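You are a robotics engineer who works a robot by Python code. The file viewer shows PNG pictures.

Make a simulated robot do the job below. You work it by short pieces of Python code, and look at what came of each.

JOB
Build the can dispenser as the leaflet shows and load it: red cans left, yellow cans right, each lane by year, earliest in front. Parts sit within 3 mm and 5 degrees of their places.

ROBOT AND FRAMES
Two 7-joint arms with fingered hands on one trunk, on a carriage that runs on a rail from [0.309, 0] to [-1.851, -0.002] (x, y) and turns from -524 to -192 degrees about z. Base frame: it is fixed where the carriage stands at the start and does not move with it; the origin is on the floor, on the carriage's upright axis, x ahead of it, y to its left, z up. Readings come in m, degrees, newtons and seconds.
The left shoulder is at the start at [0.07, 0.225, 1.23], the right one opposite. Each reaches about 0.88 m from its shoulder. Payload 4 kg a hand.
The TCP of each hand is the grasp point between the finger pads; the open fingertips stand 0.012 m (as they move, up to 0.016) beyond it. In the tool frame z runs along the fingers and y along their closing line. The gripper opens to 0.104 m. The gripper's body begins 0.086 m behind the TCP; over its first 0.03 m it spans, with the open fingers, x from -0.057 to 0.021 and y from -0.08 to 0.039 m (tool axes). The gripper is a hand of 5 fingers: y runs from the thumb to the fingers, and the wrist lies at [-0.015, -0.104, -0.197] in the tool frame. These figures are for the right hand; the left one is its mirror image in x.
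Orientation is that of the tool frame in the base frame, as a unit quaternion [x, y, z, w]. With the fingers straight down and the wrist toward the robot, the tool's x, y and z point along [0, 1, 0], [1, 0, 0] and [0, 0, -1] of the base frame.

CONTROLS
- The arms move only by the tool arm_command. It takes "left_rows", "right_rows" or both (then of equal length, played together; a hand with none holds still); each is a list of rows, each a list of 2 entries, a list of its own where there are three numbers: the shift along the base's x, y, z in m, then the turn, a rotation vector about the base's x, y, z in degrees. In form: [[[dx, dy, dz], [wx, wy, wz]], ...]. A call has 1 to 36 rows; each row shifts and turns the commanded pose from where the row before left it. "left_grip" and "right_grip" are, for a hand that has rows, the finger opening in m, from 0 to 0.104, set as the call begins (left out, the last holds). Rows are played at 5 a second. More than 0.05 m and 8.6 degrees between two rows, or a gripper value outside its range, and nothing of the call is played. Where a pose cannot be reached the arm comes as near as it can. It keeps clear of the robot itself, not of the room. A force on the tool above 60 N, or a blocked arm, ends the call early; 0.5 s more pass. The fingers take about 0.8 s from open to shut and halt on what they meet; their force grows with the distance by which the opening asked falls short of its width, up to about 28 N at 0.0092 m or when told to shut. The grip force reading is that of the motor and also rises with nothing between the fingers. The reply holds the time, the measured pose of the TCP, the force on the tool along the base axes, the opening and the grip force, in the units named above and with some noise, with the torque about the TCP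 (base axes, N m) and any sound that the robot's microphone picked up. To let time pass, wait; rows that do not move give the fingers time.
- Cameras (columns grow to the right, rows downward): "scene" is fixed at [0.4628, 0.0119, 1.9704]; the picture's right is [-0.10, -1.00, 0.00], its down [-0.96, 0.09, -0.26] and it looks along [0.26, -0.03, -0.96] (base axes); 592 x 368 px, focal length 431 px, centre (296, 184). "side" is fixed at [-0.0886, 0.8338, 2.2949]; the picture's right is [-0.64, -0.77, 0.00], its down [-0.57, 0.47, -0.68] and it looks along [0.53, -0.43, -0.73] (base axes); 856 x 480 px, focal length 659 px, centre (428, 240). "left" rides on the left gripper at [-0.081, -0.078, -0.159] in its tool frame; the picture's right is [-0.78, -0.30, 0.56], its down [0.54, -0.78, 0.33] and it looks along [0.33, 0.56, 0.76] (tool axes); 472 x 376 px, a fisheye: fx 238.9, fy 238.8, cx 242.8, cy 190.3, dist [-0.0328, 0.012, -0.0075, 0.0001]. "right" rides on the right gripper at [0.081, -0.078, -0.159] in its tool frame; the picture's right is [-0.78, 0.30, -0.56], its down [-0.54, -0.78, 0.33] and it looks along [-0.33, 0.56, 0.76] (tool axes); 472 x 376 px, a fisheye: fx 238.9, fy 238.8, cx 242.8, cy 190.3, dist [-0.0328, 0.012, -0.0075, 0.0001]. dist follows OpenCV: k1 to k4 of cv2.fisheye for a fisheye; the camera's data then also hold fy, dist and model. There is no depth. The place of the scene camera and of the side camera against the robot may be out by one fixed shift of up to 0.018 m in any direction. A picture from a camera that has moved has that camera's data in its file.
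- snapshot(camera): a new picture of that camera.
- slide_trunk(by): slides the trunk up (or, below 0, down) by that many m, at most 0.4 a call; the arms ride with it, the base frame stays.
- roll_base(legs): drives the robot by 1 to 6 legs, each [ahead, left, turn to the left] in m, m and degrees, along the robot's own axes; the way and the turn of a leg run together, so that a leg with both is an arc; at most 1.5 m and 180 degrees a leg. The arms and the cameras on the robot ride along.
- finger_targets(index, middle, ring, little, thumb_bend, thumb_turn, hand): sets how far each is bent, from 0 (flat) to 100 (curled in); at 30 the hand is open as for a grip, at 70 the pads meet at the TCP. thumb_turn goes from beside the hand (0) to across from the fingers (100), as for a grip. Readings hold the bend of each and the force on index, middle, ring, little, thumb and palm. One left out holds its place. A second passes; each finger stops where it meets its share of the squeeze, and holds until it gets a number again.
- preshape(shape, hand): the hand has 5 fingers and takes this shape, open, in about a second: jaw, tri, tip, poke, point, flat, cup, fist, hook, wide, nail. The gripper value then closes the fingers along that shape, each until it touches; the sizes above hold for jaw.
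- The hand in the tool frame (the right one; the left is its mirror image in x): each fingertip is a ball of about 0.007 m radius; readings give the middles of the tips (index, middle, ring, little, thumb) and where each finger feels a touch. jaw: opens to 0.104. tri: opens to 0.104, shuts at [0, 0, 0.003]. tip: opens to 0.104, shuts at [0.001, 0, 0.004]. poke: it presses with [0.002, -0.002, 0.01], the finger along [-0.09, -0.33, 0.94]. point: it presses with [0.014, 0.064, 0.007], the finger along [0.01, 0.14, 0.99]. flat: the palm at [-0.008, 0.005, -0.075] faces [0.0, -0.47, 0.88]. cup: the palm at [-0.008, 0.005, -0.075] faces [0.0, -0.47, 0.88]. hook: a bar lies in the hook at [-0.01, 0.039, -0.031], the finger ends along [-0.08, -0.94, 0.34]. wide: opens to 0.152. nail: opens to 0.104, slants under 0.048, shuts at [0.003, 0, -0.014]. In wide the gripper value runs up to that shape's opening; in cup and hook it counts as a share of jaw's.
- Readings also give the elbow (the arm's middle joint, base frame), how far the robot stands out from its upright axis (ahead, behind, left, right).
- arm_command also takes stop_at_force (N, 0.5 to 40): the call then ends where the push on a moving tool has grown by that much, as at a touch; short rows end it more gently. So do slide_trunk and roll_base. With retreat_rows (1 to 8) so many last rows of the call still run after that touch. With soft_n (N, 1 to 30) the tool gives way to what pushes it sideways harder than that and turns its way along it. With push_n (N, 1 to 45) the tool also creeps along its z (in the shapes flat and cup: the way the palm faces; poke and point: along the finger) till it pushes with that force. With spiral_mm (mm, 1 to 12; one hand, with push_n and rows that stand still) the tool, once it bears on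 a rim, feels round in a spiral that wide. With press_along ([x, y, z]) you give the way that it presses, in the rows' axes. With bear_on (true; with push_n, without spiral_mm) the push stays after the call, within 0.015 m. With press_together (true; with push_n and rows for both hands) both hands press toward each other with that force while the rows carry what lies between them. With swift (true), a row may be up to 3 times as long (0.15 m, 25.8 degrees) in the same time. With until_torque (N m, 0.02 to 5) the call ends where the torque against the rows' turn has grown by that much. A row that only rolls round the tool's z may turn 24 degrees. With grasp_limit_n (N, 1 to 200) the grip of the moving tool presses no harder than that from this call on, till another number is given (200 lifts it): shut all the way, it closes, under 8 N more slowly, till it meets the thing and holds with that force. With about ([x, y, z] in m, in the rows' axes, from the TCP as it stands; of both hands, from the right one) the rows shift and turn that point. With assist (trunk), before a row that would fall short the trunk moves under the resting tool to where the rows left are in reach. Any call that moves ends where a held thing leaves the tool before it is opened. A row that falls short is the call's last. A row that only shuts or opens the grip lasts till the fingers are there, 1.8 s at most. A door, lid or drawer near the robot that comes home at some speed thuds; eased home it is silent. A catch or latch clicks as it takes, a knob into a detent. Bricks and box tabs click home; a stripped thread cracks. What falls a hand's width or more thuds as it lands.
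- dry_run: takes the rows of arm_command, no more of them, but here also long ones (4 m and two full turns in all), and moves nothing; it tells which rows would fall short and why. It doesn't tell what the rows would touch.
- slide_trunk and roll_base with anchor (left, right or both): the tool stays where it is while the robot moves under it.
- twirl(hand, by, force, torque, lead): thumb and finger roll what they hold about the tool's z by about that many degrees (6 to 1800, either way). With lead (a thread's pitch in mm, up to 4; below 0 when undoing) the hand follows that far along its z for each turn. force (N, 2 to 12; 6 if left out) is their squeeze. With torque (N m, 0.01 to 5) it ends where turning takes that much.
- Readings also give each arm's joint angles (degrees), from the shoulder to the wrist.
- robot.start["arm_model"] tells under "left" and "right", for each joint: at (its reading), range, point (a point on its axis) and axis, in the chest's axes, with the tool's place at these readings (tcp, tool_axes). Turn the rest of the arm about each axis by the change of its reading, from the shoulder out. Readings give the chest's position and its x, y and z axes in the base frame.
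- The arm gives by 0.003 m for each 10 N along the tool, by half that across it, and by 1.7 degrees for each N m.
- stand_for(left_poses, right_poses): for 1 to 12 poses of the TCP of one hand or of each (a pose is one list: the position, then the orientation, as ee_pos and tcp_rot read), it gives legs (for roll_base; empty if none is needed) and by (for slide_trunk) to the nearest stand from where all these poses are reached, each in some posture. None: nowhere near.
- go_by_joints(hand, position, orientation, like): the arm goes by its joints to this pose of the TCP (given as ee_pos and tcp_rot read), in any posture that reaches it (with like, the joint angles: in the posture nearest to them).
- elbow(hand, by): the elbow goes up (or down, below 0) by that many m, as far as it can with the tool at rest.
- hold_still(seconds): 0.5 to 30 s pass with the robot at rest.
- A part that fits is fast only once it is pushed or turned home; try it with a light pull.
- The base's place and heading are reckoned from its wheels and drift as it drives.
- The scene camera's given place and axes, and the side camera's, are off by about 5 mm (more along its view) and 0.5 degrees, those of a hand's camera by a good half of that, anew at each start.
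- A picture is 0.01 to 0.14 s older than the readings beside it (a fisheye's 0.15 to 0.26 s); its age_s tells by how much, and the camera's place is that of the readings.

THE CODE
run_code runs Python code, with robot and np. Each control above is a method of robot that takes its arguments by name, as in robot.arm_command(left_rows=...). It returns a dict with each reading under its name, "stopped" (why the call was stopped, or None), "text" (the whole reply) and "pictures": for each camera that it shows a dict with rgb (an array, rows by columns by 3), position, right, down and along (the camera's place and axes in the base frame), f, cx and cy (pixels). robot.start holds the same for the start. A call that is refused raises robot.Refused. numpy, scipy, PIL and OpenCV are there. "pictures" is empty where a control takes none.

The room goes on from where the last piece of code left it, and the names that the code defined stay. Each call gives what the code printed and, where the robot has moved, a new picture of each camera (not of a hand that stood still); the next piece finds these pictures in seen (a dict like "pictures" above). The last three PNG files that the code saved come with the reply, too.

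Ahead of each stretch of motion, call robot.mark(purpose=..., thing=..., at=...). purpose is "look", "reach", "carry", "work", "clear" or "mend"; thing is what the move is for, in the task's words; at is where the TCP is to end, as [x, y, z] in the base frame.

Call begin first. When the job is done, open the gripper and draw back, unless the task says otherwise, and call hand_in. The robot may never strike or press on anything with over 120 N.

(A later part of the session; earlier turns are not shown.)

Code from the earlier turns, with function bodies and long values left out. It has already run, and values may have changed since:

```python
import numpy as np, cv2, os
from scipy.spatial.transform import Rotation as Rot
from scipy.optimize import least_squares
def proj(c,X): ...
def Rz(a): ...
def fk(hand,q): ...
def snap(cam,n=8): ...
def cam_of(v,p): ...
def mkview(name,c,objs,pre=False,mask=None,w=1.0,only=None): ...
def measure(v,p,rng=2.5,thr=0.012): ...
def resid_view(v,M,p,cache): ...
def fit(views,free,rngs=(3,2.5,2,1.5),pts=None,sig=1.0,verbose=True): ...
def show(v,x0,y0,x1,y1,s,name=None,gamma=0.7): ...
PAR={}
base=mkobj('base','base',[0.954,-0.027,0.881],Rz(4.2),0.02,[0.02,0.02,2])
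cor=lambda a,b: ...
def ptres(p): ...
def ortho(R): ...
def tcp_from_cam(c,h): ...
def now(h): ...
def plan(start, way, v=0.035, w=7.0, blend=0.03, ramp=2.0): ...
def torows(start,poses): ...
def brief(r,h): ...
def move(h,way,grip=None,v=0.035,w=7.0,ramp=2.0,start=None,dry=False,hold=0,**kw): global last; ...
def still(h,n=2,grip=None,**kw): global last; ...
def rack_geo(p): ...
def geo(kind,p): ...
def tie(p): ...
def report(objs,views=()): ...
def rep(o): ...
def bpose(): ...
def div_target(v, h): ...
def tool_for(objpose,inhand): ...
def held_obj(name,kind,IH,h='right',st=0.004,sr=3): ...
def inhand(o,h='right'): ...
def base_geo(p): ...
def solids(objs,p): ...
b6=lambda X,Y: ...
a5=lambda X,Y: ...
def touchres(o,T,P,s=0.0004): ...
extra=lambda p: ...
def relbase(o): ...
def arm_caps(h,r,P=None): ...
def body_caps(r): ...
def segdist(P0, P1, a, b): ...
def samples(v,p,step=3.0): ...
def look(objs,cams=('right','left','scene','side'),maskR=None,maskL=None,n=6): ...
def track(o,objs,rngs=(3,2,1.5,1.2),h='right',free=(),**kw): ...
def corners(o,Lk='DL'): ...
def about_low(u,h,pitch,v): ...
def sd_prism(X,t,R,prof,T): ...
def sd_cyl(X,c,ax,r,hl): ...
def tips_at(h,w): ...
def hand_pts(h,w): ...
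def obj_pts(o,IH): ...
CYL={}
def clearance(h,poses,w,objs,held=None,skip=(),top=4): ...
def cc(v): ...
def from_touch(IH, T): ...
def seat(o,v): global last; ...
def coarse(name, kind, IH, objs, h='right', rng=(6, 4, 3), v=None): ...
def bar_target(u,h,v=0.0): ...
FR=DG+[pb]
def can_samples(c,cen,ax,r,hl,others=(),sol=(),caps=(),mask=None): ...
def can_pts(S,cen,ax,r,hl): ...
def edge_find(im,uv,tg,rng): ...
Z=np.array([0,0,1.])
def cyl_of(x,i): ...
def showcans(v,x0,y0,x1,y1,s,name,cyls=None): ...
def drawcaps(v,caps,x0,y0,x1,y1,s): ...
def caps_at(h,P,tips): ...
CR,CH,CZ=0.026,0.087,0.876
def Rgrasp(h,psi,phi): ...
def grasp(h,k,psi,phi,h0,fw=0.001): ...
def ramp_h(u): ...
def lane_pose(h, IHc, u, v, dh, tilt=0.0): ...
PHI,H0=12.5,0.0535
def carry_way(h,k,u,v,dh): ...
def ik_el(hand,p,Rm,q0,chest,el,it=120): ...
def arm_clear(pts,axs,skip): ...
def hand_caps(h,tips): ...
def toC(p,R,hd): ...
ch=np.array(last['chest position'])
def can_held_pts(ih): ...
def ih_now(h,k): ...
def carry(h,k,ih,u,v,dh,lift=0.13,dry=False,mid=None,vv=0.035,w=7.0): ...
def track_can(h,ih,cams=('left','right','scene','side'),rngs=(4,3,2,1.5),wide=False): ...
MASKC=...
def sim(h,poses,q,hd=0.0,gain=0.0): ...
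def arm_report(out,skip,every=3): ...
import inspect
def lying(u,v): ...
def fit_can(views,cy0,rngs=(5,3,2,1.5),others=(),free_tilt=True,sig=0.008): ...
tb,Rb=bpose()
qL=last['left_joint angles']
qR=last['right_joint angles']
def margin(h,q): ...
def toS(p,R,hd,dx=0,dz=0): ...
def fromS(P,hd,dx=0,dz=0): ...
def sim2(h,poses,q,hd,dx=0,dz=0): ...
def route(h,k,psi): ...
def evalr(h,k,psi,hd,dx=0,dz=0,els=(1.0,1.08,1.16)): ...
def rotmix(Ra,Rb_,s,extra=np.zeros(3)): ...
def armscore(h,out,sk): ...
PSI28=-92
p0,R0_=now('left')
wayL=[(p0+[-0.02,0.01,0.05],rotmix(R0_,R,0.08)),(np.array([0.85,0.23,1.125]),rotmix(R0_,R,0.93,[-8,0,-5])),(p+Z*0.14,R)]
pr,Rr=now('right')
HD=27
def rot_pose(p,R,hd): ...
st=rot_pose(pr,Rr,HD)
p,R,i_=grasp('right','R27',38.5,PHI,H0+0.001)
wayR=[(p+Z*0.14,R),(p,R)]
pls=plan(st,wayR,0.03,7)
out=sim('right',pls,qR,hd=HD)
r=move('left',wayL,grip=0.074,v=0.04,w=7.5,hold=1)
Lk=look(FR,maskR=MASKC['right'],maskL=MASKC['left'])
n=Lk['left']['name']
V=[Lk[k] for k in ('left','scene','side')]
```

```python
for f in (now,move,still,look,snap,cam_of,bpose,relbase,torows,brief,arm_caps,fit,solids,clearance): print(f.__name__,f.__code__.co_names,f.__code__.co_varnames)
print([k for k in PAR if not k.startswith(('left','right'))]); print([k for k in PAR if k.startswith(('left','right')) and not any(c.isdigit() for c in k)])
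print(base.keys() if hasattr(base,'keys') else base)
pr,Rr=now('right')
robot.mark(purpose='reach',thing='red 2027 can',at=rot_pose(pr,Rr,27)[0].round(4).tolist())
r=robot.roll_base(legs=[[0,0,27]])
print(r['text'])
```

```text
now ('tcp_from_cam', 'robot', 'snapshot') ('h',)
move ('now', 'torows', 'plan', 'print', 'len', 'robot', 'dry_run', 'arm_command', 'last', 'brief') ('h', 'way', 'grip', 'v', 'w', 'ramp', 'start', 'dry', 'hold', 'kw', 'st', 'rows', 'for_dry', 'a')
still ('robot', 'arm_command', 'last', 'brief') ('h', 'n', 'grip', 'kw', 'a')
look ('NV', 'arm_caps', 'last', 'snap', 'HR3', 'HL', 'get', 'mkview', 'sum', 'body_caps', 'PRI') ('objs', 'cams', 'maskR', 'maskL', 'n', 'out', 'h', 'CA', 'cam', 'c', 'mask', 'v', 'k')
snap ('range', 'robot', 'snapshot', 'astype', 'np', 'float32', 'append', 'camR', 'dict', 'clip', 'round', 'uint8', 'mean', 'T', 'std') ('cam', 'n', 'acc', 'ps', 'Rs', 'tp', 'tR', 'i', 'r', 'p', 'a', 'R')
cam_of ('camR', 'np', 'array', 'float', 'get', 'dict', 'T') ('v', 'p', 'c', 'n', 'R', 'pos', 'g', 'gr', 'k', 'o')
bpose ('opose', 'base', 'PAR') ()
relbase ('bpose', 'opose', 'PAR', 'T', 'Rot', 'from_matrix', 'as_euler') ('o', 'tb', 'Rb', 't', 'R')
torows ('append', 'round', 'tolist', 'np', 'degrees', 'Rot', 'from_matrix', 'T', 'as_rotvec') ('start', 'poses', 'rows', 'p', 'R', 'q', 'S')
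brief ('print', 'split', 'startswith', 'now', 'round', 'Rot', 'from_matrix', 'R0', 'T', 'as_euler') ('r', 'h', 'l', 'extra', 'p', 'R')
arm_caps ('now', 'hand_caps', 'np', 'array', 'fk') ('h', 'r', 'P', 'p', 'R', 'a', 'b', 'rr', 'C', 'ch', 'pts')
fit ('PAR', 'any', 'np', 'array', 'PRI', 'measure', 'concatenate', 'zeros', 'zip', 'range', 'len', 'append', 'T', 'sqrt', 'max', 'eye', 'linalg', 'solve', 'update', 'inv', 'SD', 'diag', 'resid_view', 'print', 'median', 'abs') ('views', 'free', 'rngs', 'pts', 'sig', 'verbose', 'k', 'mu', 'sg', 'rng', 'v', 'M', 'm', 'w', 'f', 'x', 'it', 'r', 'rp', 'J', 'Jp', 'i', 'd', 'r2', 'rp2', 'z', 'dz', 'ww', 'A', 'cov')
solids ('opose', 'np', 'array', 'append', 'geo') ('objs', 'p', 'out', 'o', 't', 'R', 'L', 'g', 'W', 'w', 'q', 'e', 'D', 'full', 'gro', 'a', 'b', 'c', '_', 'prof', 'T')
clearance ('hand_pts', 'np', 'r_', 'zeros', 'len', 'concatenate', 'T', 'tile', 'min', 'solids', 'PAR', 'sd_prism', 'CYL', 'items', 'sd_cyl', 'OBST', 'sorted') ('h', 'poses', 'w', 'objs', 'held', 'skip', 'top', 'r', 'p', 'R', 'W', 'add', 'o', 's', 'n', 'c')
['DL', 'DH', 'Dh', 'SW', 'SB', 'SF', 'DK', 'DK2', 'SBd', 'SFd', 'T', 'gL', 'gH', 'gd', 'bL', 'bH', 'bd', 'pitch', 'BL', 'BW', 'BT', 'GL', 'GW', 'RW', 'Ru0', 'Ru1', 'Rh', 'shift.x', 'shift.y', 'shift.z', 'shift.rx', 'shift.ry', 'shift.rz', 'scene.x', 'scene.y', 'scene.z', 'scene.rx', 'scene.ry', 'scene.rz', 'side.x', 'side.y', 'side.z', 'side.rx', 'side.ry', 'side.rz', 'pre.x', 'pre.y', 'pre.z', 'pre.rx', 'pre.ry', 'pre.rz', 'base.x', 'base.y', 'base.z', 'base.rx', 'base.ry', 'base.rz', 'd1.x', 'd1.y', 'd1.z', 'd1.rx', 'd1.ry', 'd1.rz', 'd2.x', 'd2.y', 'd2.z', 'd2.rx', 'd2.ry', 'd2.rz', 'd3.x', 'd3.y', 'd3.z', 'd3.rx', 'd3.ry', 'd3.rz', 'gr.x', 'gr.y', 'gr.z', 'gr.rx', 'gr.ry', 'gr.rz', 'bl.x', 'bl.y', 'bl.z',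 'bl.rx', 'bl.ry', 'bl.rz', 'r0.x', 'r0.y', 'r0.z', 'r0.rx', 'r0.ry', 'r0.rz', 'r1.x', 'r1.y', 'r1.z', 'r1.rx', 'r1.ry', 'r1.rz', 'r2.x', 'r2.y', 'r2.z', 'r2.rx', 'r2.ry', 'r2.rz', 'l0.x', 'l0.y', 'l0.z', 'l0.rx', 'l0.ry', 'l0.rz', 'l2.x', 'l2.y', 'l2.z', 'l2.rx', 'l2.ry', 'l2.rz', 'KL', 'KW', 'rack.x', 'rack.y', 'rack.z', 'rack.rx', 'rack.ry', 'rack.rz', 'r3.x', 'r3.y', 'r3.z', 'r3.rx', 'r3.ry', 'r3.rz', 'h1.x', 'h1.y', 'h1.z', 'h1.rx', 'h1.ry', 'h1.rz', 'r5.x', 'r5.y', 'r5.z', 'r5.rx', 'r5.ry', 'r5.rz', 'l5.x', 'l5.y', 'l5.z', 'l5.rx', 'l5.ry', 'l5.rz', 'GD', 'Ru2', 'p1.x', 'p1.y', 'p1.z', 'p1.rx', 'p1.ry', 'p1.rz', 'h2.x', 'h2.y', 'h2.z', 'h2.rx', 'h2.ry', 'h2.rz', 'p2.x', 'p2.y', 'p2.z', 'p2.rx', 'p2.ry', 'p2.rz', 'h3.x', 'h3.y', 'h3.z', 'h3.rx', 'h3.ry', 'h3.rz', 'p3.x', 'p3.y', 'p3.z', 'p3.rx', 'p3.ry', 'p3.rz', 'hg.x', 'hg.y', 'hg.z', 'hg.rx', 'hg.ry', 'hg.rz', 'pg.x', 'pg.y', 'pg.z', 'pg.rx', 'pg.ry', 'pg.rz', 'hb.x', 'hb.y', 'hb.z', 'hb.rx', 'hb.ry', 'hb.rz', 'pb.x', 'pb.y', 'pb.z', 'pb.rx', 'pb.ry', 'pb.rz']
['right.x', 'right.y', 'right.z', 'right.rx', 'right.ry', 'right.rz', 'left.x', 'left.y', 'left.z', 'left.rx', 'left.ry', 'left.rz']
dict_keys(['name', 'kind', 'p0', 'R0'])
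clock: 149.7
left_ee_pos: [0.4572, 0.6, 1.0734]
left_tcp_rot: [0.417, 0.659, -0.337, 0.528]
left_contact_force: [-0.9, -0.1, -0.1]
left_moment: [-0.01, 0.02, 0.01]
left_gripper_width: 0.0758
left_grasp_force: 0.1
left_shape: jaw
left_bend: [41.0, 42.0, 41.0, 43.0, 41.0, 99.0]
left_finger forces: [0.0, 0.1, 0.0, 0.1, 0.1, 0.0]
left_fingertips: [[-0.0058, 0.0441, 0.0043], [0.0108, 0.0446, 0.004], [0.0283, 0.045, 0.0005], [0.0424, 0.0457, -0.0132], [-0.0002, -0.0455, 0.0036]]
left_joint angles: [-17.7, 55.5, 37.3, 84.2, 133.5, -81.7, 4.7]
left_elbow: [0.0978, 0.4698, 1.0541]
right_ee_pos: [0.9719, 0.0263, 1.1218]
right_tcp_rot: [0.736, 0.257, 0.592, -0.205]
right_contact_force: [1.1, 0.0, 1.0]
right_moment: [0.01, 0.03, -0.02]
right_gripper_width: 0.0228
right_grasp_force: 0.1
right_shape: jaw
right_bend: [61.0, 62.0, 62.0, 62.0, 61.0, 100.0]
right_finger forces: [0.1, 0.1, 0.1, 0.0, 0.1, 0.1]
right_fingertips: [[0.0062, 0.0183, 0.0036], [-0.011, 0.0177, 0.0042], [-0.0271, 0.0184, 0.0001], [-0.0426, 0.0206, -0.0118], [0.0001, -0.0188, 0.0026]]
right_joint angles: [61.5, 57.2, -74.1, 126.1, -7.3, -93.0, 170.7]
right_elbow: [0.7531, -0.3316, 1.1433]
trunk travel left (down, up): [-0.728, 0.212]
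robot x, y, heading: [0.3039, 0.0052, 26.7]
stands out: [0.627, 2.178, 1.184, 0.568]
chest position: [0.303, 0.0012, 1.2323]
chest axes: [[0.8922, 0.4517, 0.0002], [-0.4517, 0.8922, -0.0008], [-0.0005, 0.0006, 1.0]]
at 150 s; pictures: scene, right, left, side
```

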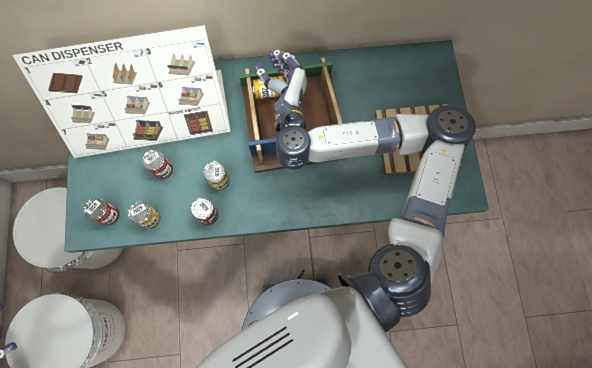

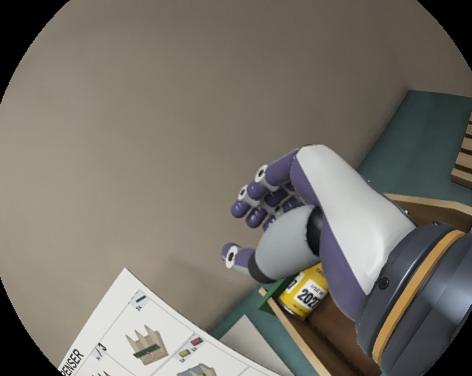

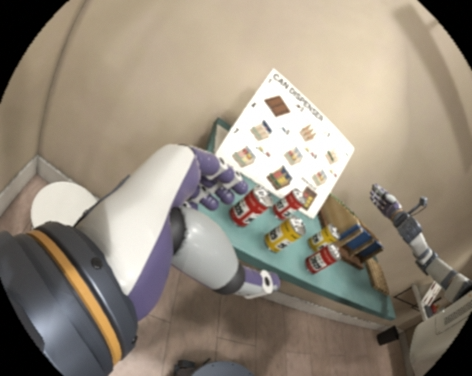

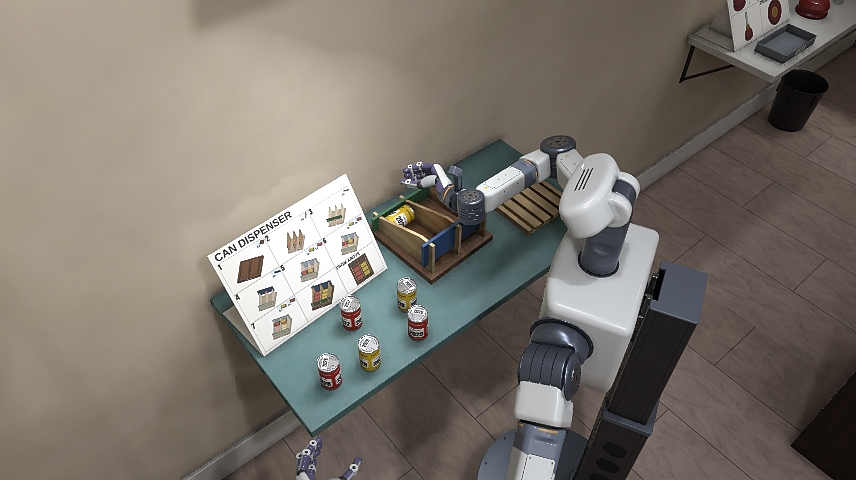

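```python
last=r
C=arm_caps('right',last); print(len(C)); 
for c_ in C[-5:]: print(c_)
import dis
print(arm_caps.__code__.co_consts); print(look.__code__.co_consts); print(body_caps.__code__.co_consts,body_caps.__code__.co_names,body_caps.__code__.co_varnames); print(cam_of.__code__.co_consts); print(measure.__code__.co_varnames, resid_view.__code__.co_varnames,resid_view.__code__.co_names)
print(Lk['left'].keys(),Lk['left']['c'].keys())
print(ch, last['chest position'], last['chest axes'])
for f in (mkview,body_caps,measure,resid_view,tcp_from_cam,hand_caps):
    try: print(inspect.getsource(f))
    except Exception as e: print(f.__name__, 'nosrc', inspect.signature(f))
dis.dis(arm_caps)
```

```text
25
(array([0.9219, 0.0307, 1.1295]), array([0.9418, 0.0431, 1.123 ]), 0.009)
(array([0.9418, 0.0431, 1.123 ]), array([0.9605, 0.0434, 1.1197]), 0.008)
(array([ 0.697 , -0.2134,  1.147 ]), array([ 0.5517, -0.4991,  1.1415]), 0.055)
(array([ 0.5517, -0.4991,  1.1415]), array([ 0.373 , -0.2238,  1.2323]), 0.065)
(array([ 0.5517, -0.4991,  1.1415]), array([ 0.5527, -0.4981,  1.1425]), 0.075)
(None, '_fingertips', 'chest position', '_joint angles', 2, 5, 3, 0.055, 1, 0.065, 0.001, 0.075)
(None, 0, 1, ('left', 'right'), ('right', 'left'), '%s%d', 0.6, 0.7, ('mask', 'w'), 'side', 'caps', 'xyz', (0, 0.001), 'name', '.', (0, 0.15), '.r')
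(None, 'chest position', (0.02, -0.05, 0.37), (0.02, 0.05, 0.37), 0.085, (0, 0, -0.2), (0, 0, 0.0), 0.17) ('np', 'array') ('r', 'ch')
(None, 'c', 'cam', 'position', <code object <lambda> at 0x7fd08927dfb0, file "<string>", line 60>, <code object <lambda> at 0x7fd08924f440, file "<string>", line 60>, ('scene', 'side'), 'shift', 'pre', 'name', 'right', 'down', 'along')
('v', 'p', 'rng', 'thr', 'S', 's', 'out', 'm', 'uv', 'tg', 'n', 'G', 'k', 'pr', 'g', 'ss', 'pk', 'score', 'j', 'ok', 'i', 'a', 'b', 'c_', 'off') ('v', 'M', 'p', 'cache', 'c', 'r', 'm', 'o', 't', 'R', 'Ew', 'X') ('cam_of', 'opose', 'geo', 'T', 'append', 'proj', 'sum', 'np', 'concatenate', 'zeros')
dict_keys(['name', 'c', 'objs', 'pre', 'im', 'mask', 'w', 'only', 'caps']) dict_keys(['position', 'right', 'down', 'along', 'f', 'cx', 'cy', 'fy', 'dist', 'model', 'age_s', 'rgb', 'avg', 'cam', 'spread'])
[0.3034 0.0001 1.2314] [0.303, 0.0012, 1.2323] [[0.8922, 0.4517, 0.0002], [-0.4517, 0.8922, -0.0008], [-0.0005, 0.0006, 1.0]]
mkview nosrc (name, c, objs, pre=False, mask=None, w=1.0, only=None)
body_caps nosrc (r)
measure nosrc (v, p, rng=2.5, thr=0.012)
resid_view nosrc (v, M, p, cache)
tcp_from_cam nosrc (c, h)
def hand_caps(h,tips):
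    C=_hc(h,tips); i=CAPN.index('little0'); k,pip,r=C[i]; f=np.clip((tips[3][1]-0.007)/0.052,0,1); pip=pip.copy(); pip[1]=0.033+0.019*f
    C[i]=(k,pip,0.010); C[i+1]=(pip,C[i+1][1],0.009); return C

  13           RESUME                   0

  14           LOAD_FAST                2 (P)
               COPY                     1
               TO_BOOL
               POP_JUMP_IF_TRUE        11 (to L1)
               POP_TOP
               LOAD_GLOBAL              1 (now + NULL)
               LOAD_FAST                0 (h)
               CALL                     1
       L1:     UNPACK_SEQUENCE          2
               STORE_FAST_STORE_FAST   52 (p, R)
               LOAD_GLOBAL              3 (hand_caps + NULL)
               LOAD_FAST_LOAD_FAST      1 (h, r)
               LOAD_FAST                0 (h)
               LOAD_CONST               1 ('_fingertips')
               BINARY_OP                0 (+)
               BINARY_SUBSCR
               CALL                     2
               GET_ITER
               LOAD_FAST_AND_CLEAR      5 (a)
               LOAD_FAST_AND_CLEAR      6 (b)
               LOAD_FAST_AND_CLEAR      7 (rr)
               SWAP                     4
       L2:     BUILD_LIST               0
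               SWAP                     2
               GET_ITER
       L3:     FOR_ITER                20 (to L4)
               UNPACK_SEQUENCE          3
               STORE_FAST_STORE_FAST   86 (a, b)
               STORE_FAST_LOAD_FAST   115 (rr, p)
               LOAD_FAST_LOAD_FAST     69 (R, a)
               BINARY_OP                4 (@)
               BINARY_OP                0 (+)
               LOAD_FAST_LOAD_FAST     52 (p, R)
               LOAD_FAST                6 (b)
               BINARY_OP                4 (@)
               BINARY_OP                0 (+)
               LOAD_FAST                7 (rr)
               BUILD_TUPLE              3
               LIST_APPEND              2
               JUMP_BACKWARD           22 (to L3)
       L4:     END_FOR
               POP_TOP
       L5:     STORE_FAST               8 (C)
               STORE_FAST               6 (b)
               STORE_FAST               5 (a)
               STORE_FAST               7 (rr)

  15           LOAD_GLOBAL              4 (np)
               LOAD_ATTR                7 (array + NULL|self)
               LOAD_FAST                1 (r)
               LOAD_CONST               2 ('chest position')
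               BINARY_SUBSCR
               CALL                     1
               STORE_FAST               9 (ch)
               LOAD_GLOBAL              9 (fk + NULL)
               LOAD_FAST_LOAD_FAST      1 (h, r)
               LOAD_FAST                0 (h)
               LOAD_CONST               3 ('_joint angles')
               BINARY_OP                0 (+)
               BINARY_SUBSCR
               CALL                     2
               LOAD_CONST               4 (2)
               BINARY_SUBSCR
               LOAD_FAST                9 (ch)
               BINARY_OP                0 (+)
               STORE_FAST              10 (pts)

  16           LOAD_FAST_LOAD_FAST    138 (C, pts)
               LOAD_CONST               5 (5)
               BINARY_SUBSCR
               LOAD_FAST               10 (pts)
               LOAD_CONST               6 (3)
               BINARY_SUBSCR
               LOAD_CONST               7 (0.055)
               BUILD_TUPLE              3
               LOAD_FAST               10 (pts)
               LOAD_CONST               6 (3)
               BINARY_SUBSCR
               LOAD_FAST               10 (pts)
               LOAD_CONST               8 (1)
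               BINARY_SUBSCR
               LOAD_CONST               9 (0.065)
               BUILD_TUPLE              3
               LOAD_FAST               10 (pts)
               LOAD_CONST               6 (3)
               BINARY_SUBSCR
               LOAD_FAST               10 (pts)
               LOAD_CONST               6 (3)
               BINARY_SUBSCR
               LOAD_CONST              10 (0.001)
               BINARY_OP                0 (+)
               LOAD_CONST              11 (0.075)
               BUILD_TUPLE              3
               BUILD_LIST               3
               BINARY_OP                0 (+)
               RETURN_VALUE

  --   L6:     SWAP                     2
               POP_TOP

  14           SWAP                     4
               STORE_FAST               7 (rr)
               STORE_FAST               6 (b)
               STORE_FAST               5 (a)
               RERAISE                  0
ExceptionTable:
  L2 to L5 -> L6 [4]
at 150 s; pictures: none, as the robot has not moved
```

```python
if '_now0' not in globals():
    _now0,_snap0,_torows0,_arm_caps0=now,snap,torows,arm_caps
TC=np.zeros(3); C0=np.array([0.3034,0,0])
def tcA(p,R,x): return C0+Rz(x[2])@(p-C0)+np.array([x[0],x[1],0]),Rz(x[2])@R
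def camA(c,x):
    c=dict(c); p,R=tcA(np.array(c['position'],float),np.array([c['right'],c['down'],c['along']],float).T,x); c['position']=p; c['right'],c['down'],c['along']=R.T; return c
def now(h): return tcA(*_now0(h),TC)
def snap(cam,*a,**k):
    c=_snap0(cam,*a,**k); return camA(c,TC) if cam in ('left','right') else c
def torows(start,poses):
    Q=Rz(-TC[2]); return _torows0((Q@start[0],Q@start[1]),[(Q@p,Q@R) for p,R in poses])
def heading(): a=last['chest axes'][0]; return np.degrees(np.arctan2(a[1],a[0]))+TC[2]
def arm_caps(h,r,P=None):
    C=_arm_caps0(h,r,P); c=np.array(r['chest position']); a=r['chest axes'][0]; Q=Rz(np.degrees(np.arctan2(a[1],a[0])))
    return C[:-3]+[(c+Q@(a_-c),c+Q@(b_-c),r_) for a_,b_,r_ in C[-3:]]
def register(Lk,rngs=(6,4,3,2,1.5),cans=None,apply=True,prior=(0.005,0.005,0.7)):
    hv=[v for k,v in Lk.items() if k in('left','right')]; c0=[dict(v['c']) for v in hv]; sol=solids(FR,PAR); x=np.zeros(3+6*len(hv))
    sg=np.r_[prior,np.tile([0.001]*3+[0.12]*3,len(hv))]; cans=[k for k in CYL if not k.endswith('L')] if cans is None else cans
    def setv(x):
        for i,(v,c) in enumerate(zip(hv,c0)):
            v['c']=camA(c,x[:3])
            for j,k in enumerate(('x','y','z','rx','ry','rz')): PAR[v['name']+'.'+k]=x[3+6*i+j]
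    for rng in rngs:
        setv(x); M=[measure(v,PAR,rng) for v in hv]; MC=[]
        for v in hv:
            c=cam_of(v,PAR)
            for k in cans:
                cy=CYL[k][:2]+(CR-0.0004,CH/2); S=can_samples(c,*cy,others=[CYL[j] for j in CYL if j!=k],sol=sol,caps=v['caps'],mask=v['mask'])
                if len(S)<3: continue
                X,dX=can_pts(S,*cy); uv=proj(c,X); tg=proj(c,X+1e-4*dX)-uv; tg/=np.linalg.norm(tg,axis=1)[:,None]; m,n,ok=edge_find(v['im'],uv,tg,rng)
                if ok.any(): MC.append((v,X[ok],m[ok],n[ok]))
        def f(x):
            setv(x); return np.concatenate([resid_view(v,m,PAR,{})*0.5 for v,m in zip(hv,M)]+[((proj(cam_of(v,PAR),X)-m)*n).sum(1) for v,X,m,n in MC]+[x/sg*2])
        x=least_squares(f,x,loss='cauchy',f_scale=0.25*rng,x_scale=sg).x
    r_=f(x); print('reg',(x[:2]*1e3).round(1),x[2].round(2),'views',np.round(x[3:]*np.tile([1e3]*3+[1]*3,len(hv)),2),'n',len(r_),sum(len(m[1]) for m in MC),'med',np.median(np.abs(r_)).round(2))
    if apply: TC[:]=np.r_[Rz(x[2])[:2,:2]@TC[:2]+x[:2],TC[2]+x[2]]
    return x
Lk=look(FR,maskR=MASKC['right'],maskL=MASKC['left'])
x=register(Lk)
print(TC,heading())
showcans(Lk['left'],200,160,400,320,5,'a.png')
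show(Lk['right'],240,180,472,376,4,'b.png') if True else None
```

```text
reg [-4.2  0.7] -0.23 views [ 0.01 -0.   -1.66  0.   -0.   -0.   -0.02  0.02  0.06 -0.02 -0.02 -0.  ] n 660 284 med 0.33
[-0.0042  0.0007 -0.2278] 26.624271134870945
at 150 s; pictures: a.png, b.png
```

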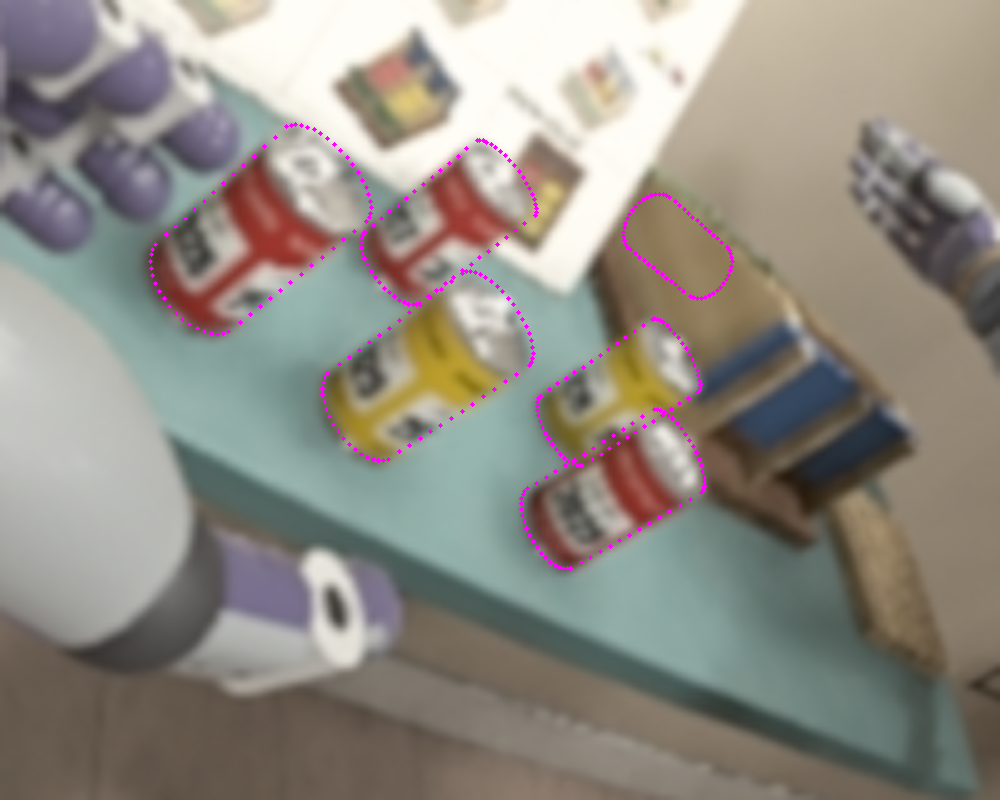

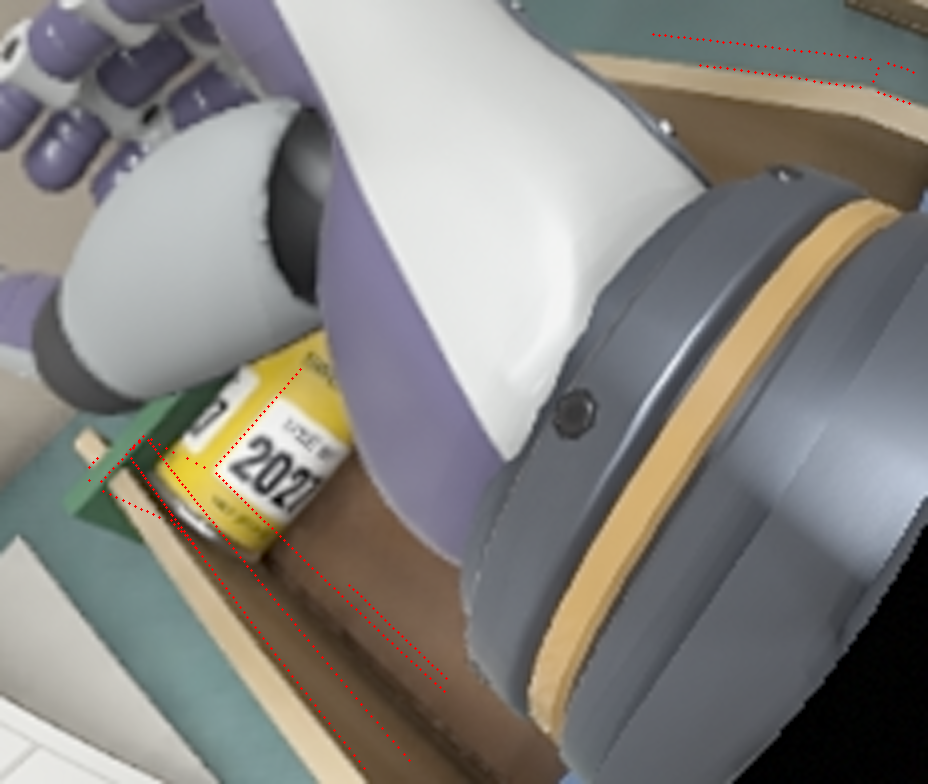

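```python
def register(Lk,rngs=(6,4,3,2,1.5),cans=None,apply=True,prior=(0.005,0.005,0.7),x0=(0,0,0),wf=0.5):
    hv=[v for k,v in Lk.items() if k in('left','right')]
    for v in hv: v.setdefault('c0',dict(v['c']))
    c0=[v['c0'] for v in hv]; sol=solids(FR,PAR); x=np.zeros(3+6*len(hv)); x[:3]=x0
    sg=np.r_[prior,np.tile([0.001]*3+[0.12]*3,len(hv))]; cans=[k for k in CYL if not k.endswith('L')] if cans is None else cans
    def setv(x):
        for i,(v,c) in enumerate(zip(hv,c0)):
            v['c']=camA(c,x[:3])
            for j,k in enumerate(('x','y','z','rx','ry','rz')): PAR[v['name']+'.'+k]=x[3+6*i+j]
    for rng in rngs:
        setv(x); M=[measure(v,PAR,rng) for v in hv]; MC=[]
        for v in hv:
            c=cam_of(v,PAR)
            for k in cans:
                cy=CYL[k][:2]+(CR-0.0004,CH/2); S=can_samples(c,*cy,others=[CYL[j] for j in CYL if j!=k],sol=sol,caps=v['caps'],mask=v['mask'])
                if len(S)<3: continue
                X,dX=can_pts(S,*cy); uv=proj(c,X); tg=proj(c,X+1e-4*dX)-uv; tg/=np.linalg.norm(tg,axis=1)[:,None]; m,n,ok=edge_find(v['im'],uv,tg,rng)
                if ok.any(): MC.append((v,X[ok],m[ok],n[ok]))
        def f(x,prior=True):
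            setv(x); r=np.concatenate([resid_view(v,m,PAR,{})*wf for v,m in zip(hv,M)]+[((proj(cam_of(v,PAR),X)-m)*n).sum(1) for v,X,m,n in MC]); s=0.25*rng
            r=np.sign(r)*s*np.sqrt(np.log1p((r/s)**2))
            return np.r_[r,x/sg]
        x=least_squares(f,x,x_scale=sg,max_nfev=8).x
    r_=f(x); print('reg',(x[:2]*1e3).round(1),x[2].round(2),'views',np.round(x[3:]*np.tile([1e3]*3+[1]*3,len(hv)),2),'n',[len(resid_view(v,m,PAR,{})) for v,m in zip(hv,M)],sum(len(m[1]) for m in MC),'med',np.median(np.abs(r_)).round(2),'inl',int((np.abs(r_)<0.25).sum()))
    if apply: TC[:]=np.r_[Rz(x[2])[:2,:2]@TC[:2]+x[:2],TC[2]+x[2]]
    return x
TC[:]=0
Lk=look(FR,maskR=MASKC['right'],maskL=MASKC['left'])
show(Lk['right'],240,180,472,376,4,'c.png'); showcans(Lk['left'],200,160,400,320,5,'a.png')
for th in (-0.8,-0.4,0,0.4,0.8):
    x=register(Lk,apply=False,x0=(0,0,th),rngs=(4,3,2,1.5))
```

```text
reg [-2.1 -1.7] -0.59 views [-0.22 -0.6   0.56 -0.07  0.02  0.02  0.14  0.53 -0.26  0.02  0.01  0.06] n [132, 240] 279 med 0.29 inl 285
reg [-1.1 -1.3] -0.37 views [ 0.1  -0.28  1.01 -0.04 -0.02  0.01 -0.15  0.23 -0.16  0.    0.02 -0.01] n [123, 239] 279 med 0.3 inl 263
reg [-4.4  0.7] -0.23 views [-0.16 -0.02 -0.67  0.02  0.02 -0.01 -0.02  0.05  0.16 -0.03 -0.03  0.  ] n [125, 240] 286 med 0.3 inl 279
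reg [-4.8  1.5] 0.06 views [-0.13  0.39  0.39  0.02  0.01  0.02 -0.06 -0.33  0.49 -0.05 -0.06 -0.08] n [99, 241] 285 med 0.31 inl 254
reg [-5.3  3.4] 0.2 views [-0.1   0.91  0.17  0.05  0.01  0.02 -0.11 -0.78  0.8  -0.1  -0.09 -0.14] n [98, 235] 289 med 0.32 inl 252
at 150 s; pictures: c.png, a.png
```

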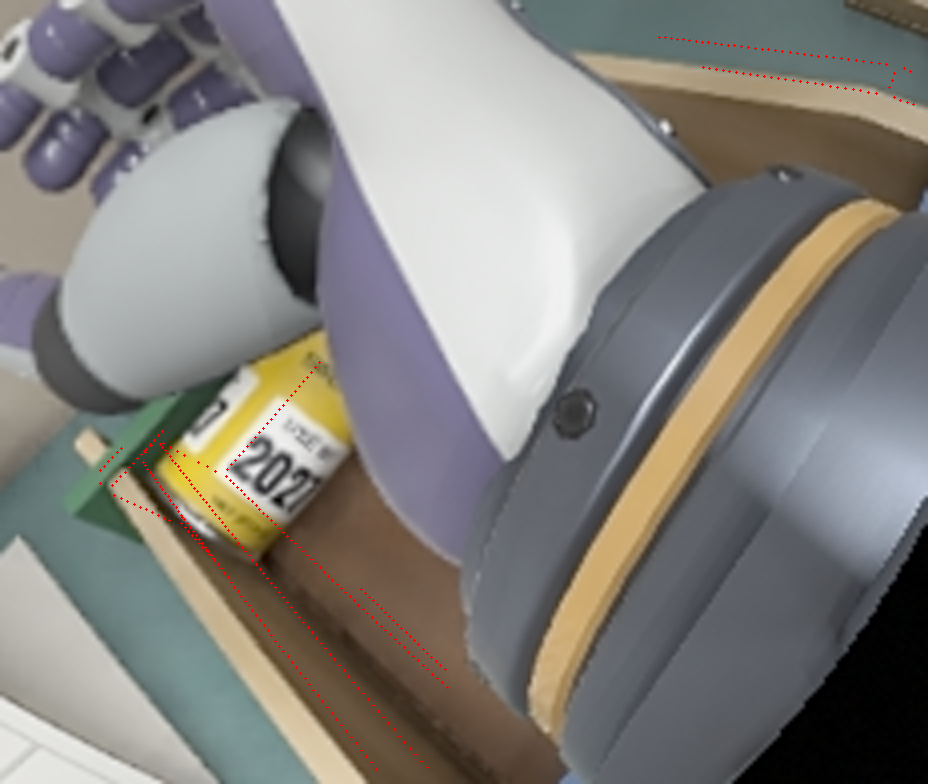

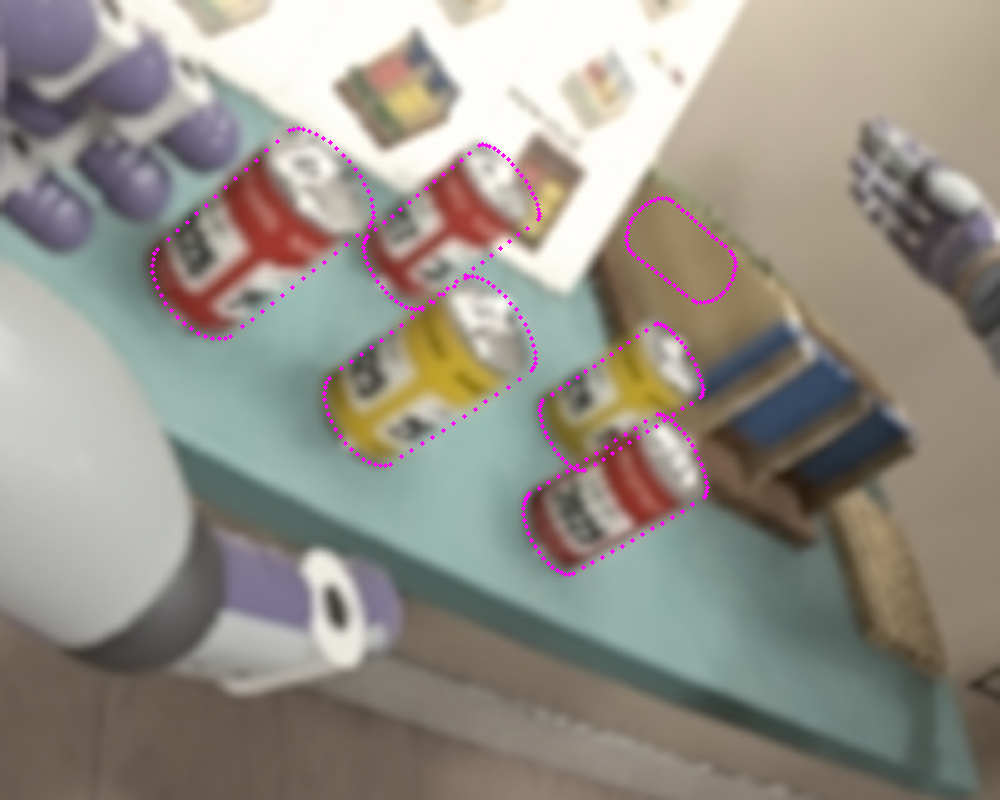

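```python
for th in (-1.8,-1.5,-1.2,-1.0):
    x=register(Lk,apply=False,x0=(0,0,th),rngs=(4,3,2,1.5),prior=(0.004,0.004,2))
show(Lk['right'],240,180,472,376,4,'c.png'); showcans(Lk['left'],200,160,400,320,5,'a.png')
```

```text
reg [-2.9 -1.2] -1.72 views [-0.71 -1.05 -0.75 -0.08  0.09 -0.03  0.53  0.98 -0.2   0.05 -0.01  0.25] n [115, 247] 252 med 0.31 inl 252
reg [-3. -1.] -1.05 views [-0.3  -0.83 -0.85 -0.05  0.05 -0.04  0.11  0.76 -0.53  0.02  0.03  0.16] n [161, 239] 270 med 0.25 inl 338
reg [-3.3 -0.5] -1.08 views [-0.27 -0.73 -1.67 -0.03  0.05 -0.07  0.06  0.69 -0.62  0.02  0.03  0.16] n [163, 241] 277 med 0.26 inl 329
reg [-3.3 -0.7] -1.06 views [-0.27 -0.76 -1.68 -0.03  0.05 -0.07  0.07  0.72 -0.65  0.04  0.04  0.17] n [163, 240] 276 med 0.26 inl 330
at 150 s; pictures: c.png, a.png
```

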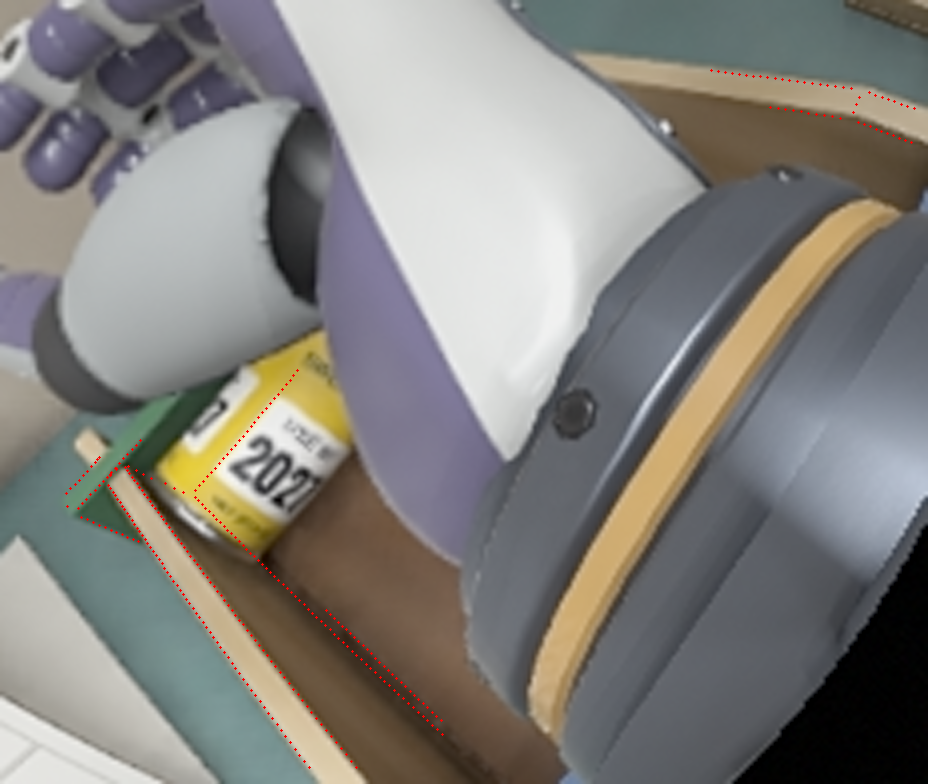

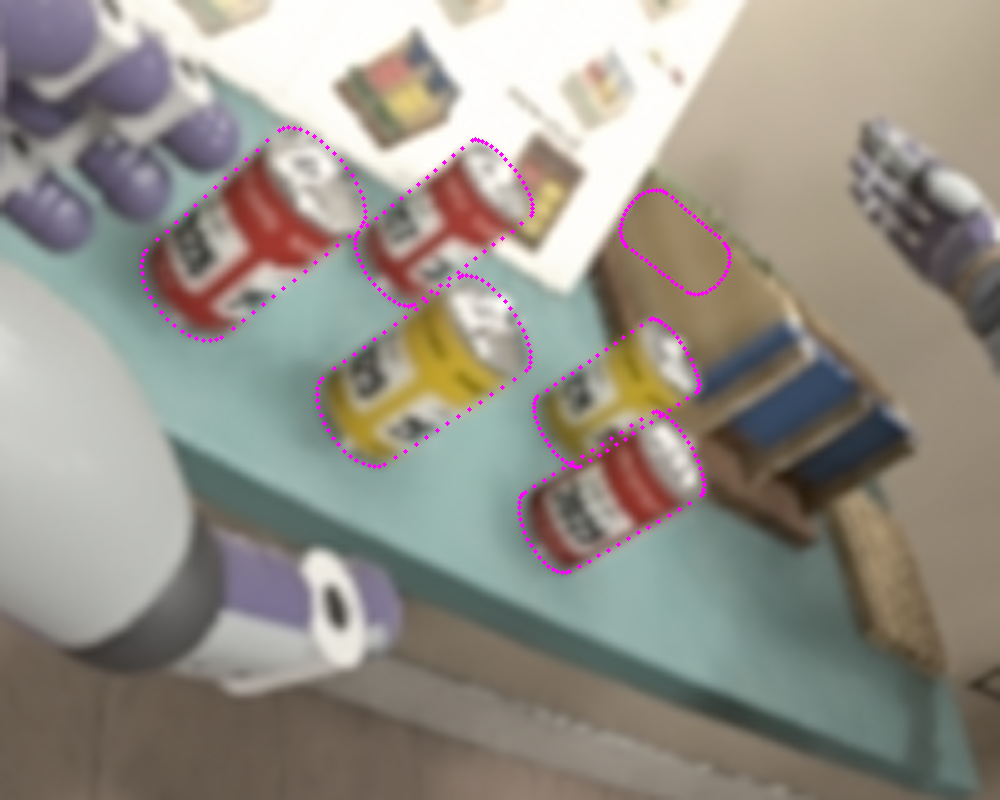

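```python
for x0 in ((-0.003,-0.001,-1.05),(-0.003,-0.005,-0.65),(-0.003,-0.009,-0.3)):
    x=register(Lk,apply=False,x0=x0,rngs=(3,2,1.5),prior=(0.02,0.02,3))
x=register(Lk,apply=True,x0=(-0.003,-0.001,-1.05),rngs=(3,2,1.5),prior=(0.006,0.004,3))
HD=heading(); print(TC,HD)
ch=np.array([0.3034+TC[0],0.0005,1.2315])
p0,R0_=now('right'); qR=last['right_joint angles']; t_,R_,_,_=fk('right',qR); print(toC(p0,R0_,HD)[0]-ch-t_)
p,R,i_=grasp('right','R27',38.5,PHI,H0+0.001)
for el in ((0.45,0.02,0.9),(0.5,0,0.9),(0.55,0,0.9),(0.6,0,0.95)):
    pc,Rc=toC(p,R,HD); q,e,pts,axs=ik_el('right',pc,Rc,[20,-15,-48,75,-72,-80,162],ch,toC(np.array(el),R,HD)[0]); out=sim('right',[(p,R)],q,hd=HD); arm_report(out,['R27'])
    out=sim('right',[(p+Z*z,R) for z in np.linspace(0,0.14,8)],q,hd=HD); arm_report(out[-1:],['R27'])
```

```text
reg [-3.7 -0.2] -1.11 views [-0.17 -0.69 -1.58 -0.02  0.04 -0.07  0.16  0.69 -0.51  0.01  0.02  0.17] n [163, 240] 271 med 0.26 inl 334
reg [-3.7 -0.3] -1.1 views [-0.17 -0.69 -1.59 -0.02  0.04 -0.07  0.16  0.69 -0.49  0.01  0.02  0.17] n [163, 241] 268 med 0.25 inl 340
reg [-3.8 -0.9] -1.07 views [-0.24 -0.61 -1.26 -0.02  0.04 -0.05  0.23  0.6  -0.22 -0.01 -0.01  0.16] n [160, 247] 254 med 0.26 inl 330
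reg [-3.6 -0.3] -1.1 views [-0.19 -0.73 -1.61 -0.02  0.04 -0.07  0.09  0.7  -0.55  0.01  0.02  0.17] n [163, 242] 270 med 0.25 inl 343
[-0.0036 -0.0003 -1.0955] 25.756481061328824
[0.0003 0.0003 0.0019]
0 [ 14. -21. -38.  74. -83. -68. 159.] err 0.000 elbow [ 0.48 -0.01  0.93] (93, 'table') (28, 'table', 'drum')
0 [ 24. -21. -43.  89. -71. -81. 139.] err 0.000 elbow [0.53 0.01 0.95] (65, 'table') (78, 'R29', 'forearm')
0 [ 16. -19. -41.  74. -80. -71. 160.] err 0.000 elbow [ 0.5  -0.01  0.93] (80, 'table') (29, 'table', 'drum')
0 [ 24. -21. -43.  89. -71. -81. 139.] err 0.000 elbow [0.53 0.01 0.95] (64, 'table') (78, 'R29', 'forearm')
0 [ 22. -14. -51.  74. -70. -80. 162.] err 0.000 elbow [ 0.54 -0.03  0.93] (43, 'table') (27, 'R29', 'forearm')
0 [ 27. -18. -47.  89. -66. -86. 141.] err 0.000 elbow [0.55 0.   0.95] (45, 'table') (69, 'table', 'forearm')
0 [ 32.  -8. -65.  74. -54. -90. 168.] err 0.000 elbow [ 0.6  -0.03  0.95] (15, 'table') (16, 'R29', 'forearm')
0 [ 39.  -9. -60.  89. -51. -99. 149.] err 0.000 elbow [ 0.63 -0.01  0.98] (35, 'table') (59, 'table', 'forearm')
at 150 s; pictures: none, as the robot has not moved
```

```python
def jpath(h,qa,qb,hd,n=14):
    out=[]; poses=[]; c=np.array([ch[0],0,0])
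    for s in np.linspace(0,1,n):
        q=np.array(qa)+(np.array(qb)-np.array(qa))*s; t,R,pts,axs=fk(h,q); poses.append((c+Rz(hd)@(t+ch-c),Rz(hd)@R)); out.append((q,(pts+ch-c)@Rz(hd).T+c,axs@Rz(hd).T,0))
    return poses,out
ph=p+Z*0.14; pc,Rc=toC(ph,R,HD)
qh,e,pts,axs=ik_el('right',pc,Rc,[27,-18,-47,89,-66,-86,141],ch,toC(np.array([0.555,0,0.95]),R,HD)[0]); print(qh.round(1),e)
poses,out=jpath('right',qR,qh,HD)
for (p_,R_),o in zip(poses,out): print(p_.round(3),np.degrees(Rot.from_matrix(R_@R.T).as_rotvec()).round(0),o[1][3].round(2),clearance('right',[(p_,R_)],0.074,FR,top=1),arm_clear(o[1],o[2],[])[0])
out=sim('right',[(p+Z*z,R) for z in np.linspace(0.14,0,8)],qh,hd=HD); arm_report(out,['R27'],2)
```

```text
[ 27.9 -17.6 -47.7  89.2 -65.2 -86.4 141.1] 4.578373944485055e-16
[0.967 0.014 1.118] [-0. -0. -1.] [ 0.74 -0.34  1.14] [(77.1, 'p2', 'palm', 0)] (192, 'Y28', 'drum')
[0.965 0.05  1.117] [ 0. -2.  1.] [ 0.75 -0.31  1.12] [(75.2, 'p2', 'palm', 0)] (168, 'Y28', 'drum')
[0.96  0.084 1.115] [ 1. -4.  3.] [ 0.75 -0.29  1.1 ] [(71.7, 'pb', 'palm', 0)] (147, 'Y28', 'drum')
[0.953 0.116 1.112] [ 1. -5.  4.] [ 0.75 -0.26  1.08] [(63.0, 'p1', 'palm', 0)] (130, 'Y28', 'drum')
[0.944 0.146 1.11 ] [ 2. -6.  5.] [ 0.75 -0.23  1.06] [(55.4, 'leaflet', 'ring2', 0)] (117, 'Y28', 'drum')
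[0.934 0.173 1.107] [ 2. -7.  6.] [ 0.74 -0.2   1.03] [(49.2, 'leaflet', 'ring2', 0)] (105, 'Y28', 'drum')
[0.923 0.199 1.103] [ 3. -7.  6.] [ 0.72 -0.17  1.02] [(54.5, 'leaflet', 'ring2', 0)] (94, 'table', 'forearm')
[0.911 0.222 1.099] [ 3. -7.  5.] [ 0.71 -0.14  1.  ] [(61.2, 'leaflet', 'ring2', 0)] (76, 'table', 'forearm')
[0.898 0.243 1.095] [ 3. -7.  5.] [ 0.69 -0.12  0.98] [(68.8, 'leaflet', 'ring2', 0)] (62, 'table', 'forearm')
[0.884 0.262 1.091] [ 3. -6.  4.] [ 0.66 -0.09  0.97] [(72.0, 'R29', 'drum', 0)] (49, 'table', 'forearm')
[0.87  0.28  1.086] [ 3. -5.  3.] [ 0.64 -0.07  0.96] [(72.0, 'R29', 'drum', 0)] (40, 'table', 'forearm')
[0.855 0.297 1.081] [ 2. -4.  2.] [ 0.61 -0.04  0.96] [(77.0, 'Y28', 'palm', 0)] (37, 'table', 'forearm')
[0.84  0.312 1.075] [ 1. -2.  1.] [ 0.58 -0.02  0.95] [(77.7, 'R27', 'little2', 0)] (47, 'table', 'forearm')
[0.823 0.326 1.07 ] [-0. -0. -0.] [0.56 0.   0.96] [(66.5, 'R27', 'little2', 0)] (67, 'table', 'forearm')
0 [ 28. -18. -48.  89. -65. -86. 141.] err 0.000 elbow [0.56 0.   0.96] (43, 'table') (67, 'table', 'forearm')
2 [ 26. -16. -49.  86. -66. -84. 147.] err 0.000 elbow [ 0.55 -0.01  0.95] (41, 'table') (53, 'R29', 'forearm')
4 [ 24. -15. -50.  82. -67. -83. 153.] err 0.000 elbow [ 0.55 -0.02  0.94] (40, 'table') (37, 'R29', 'forearm')
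6 [ 23. -14. -51.  77. -68. -81. 159.] err 0.000 elbow [ 0.54 -0.03  0.94] (41, 'table') (27, 'R29', 'forearm')
7 [ 22. -14. -51.  74. -69. -80. 162.] err 0.000 elbow [ 0.54 -0.03  0.93] (41, 'table') (27, 'R29', 'forearm')
at 150 s; pictures: none, as the robot has not moved
```

```python
p0,R0_=now('right'); way=[(ph,R)]
pls=plan((p0,R0_),way,0.035,7); print(clearance('right',pls,0.074,FR,top=3)); arm_report(sim('right',pls,qR,hd=HD),[],3)
st=now('right'); d=robot.dry_run(right_rows=torows(st,pls)); print(d['text'][:300])
if 'every row is in reach' in d['text']:
    robot.mark(purpose='reach',thing='red 2027 can',at=tcA(ph,R,-TC)[0].round(4).tolist())
    r=move('right',way,grip=0.073,v=0.035,hold=1); print(last['right_elbow'])
```

```text
[(49.3, 'pb', 'palm', 5), (50.7, 'p1', 'palm', 4), (66.5, 'R27', 'little2', 11)]
0 [ 62.  56. -74. 126.  -7. -94. 170.] err 0.000 elbow [ 0.74 -0.33  1.14] (192, 'table') (187, 'Y28', 'drum')
3 [  62.   39.  -78.  121.  -12. -106.  169.] err 0.000 elbow [ 0.77 -0.24  1.11] (161, 'table') (139, 'Y28', 'drum')
6 [  63.   21.  -81.  111.  -16. -113.  169.] err 0.000 elbow [ 0.77 -0.14  1.09] (140, 'table') (108, 'R29', 'drum')
9 [  58.    3.  -79.   95.  -24. -113.  165.] err 0.000 elbow [ 0.72 -0.04  1.06] (111, 'table') (87, 'R29', 'forearm')
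11 [  59.   -2.  -80.   89.  -25. -112.  166.] err 0.000 elbow [ 0.71 -0.01  1.06] (112, 'table') (81, 'R29', 'forearm')
every row is in reach
right fingertips at the last pose, as now bent (base frame): [[0.837, 0.325, 1.075], [0.834, 0.323, 1.059], [0.829, 0.318, 1.044], [0.819, 0.306, 1.032], [0.812, 0.352, 1.07]]
right stop: None | t 152.6 F [-0.3, -0.1, 0.3] M [0.01, 0.02, -0.02] w 0.0731 gf 0.0 ff [0.1, 0.0, 0.0, 0.1, 0.0, 0.1] q [53.6, -3.6, -75.3, 88.9, -31.9, -109.9, 161.6]
    ["right joints allow a turn about the tool's z of: [30.0, -230.0]"]
   tcp [0.8228 0.3265 1.0699] rot vs down (zyx) [-51.72  -0.08  77.25]
[0.6948, -0.0074, 1.0378]
at 153 s; pictures: scene, right, side
```

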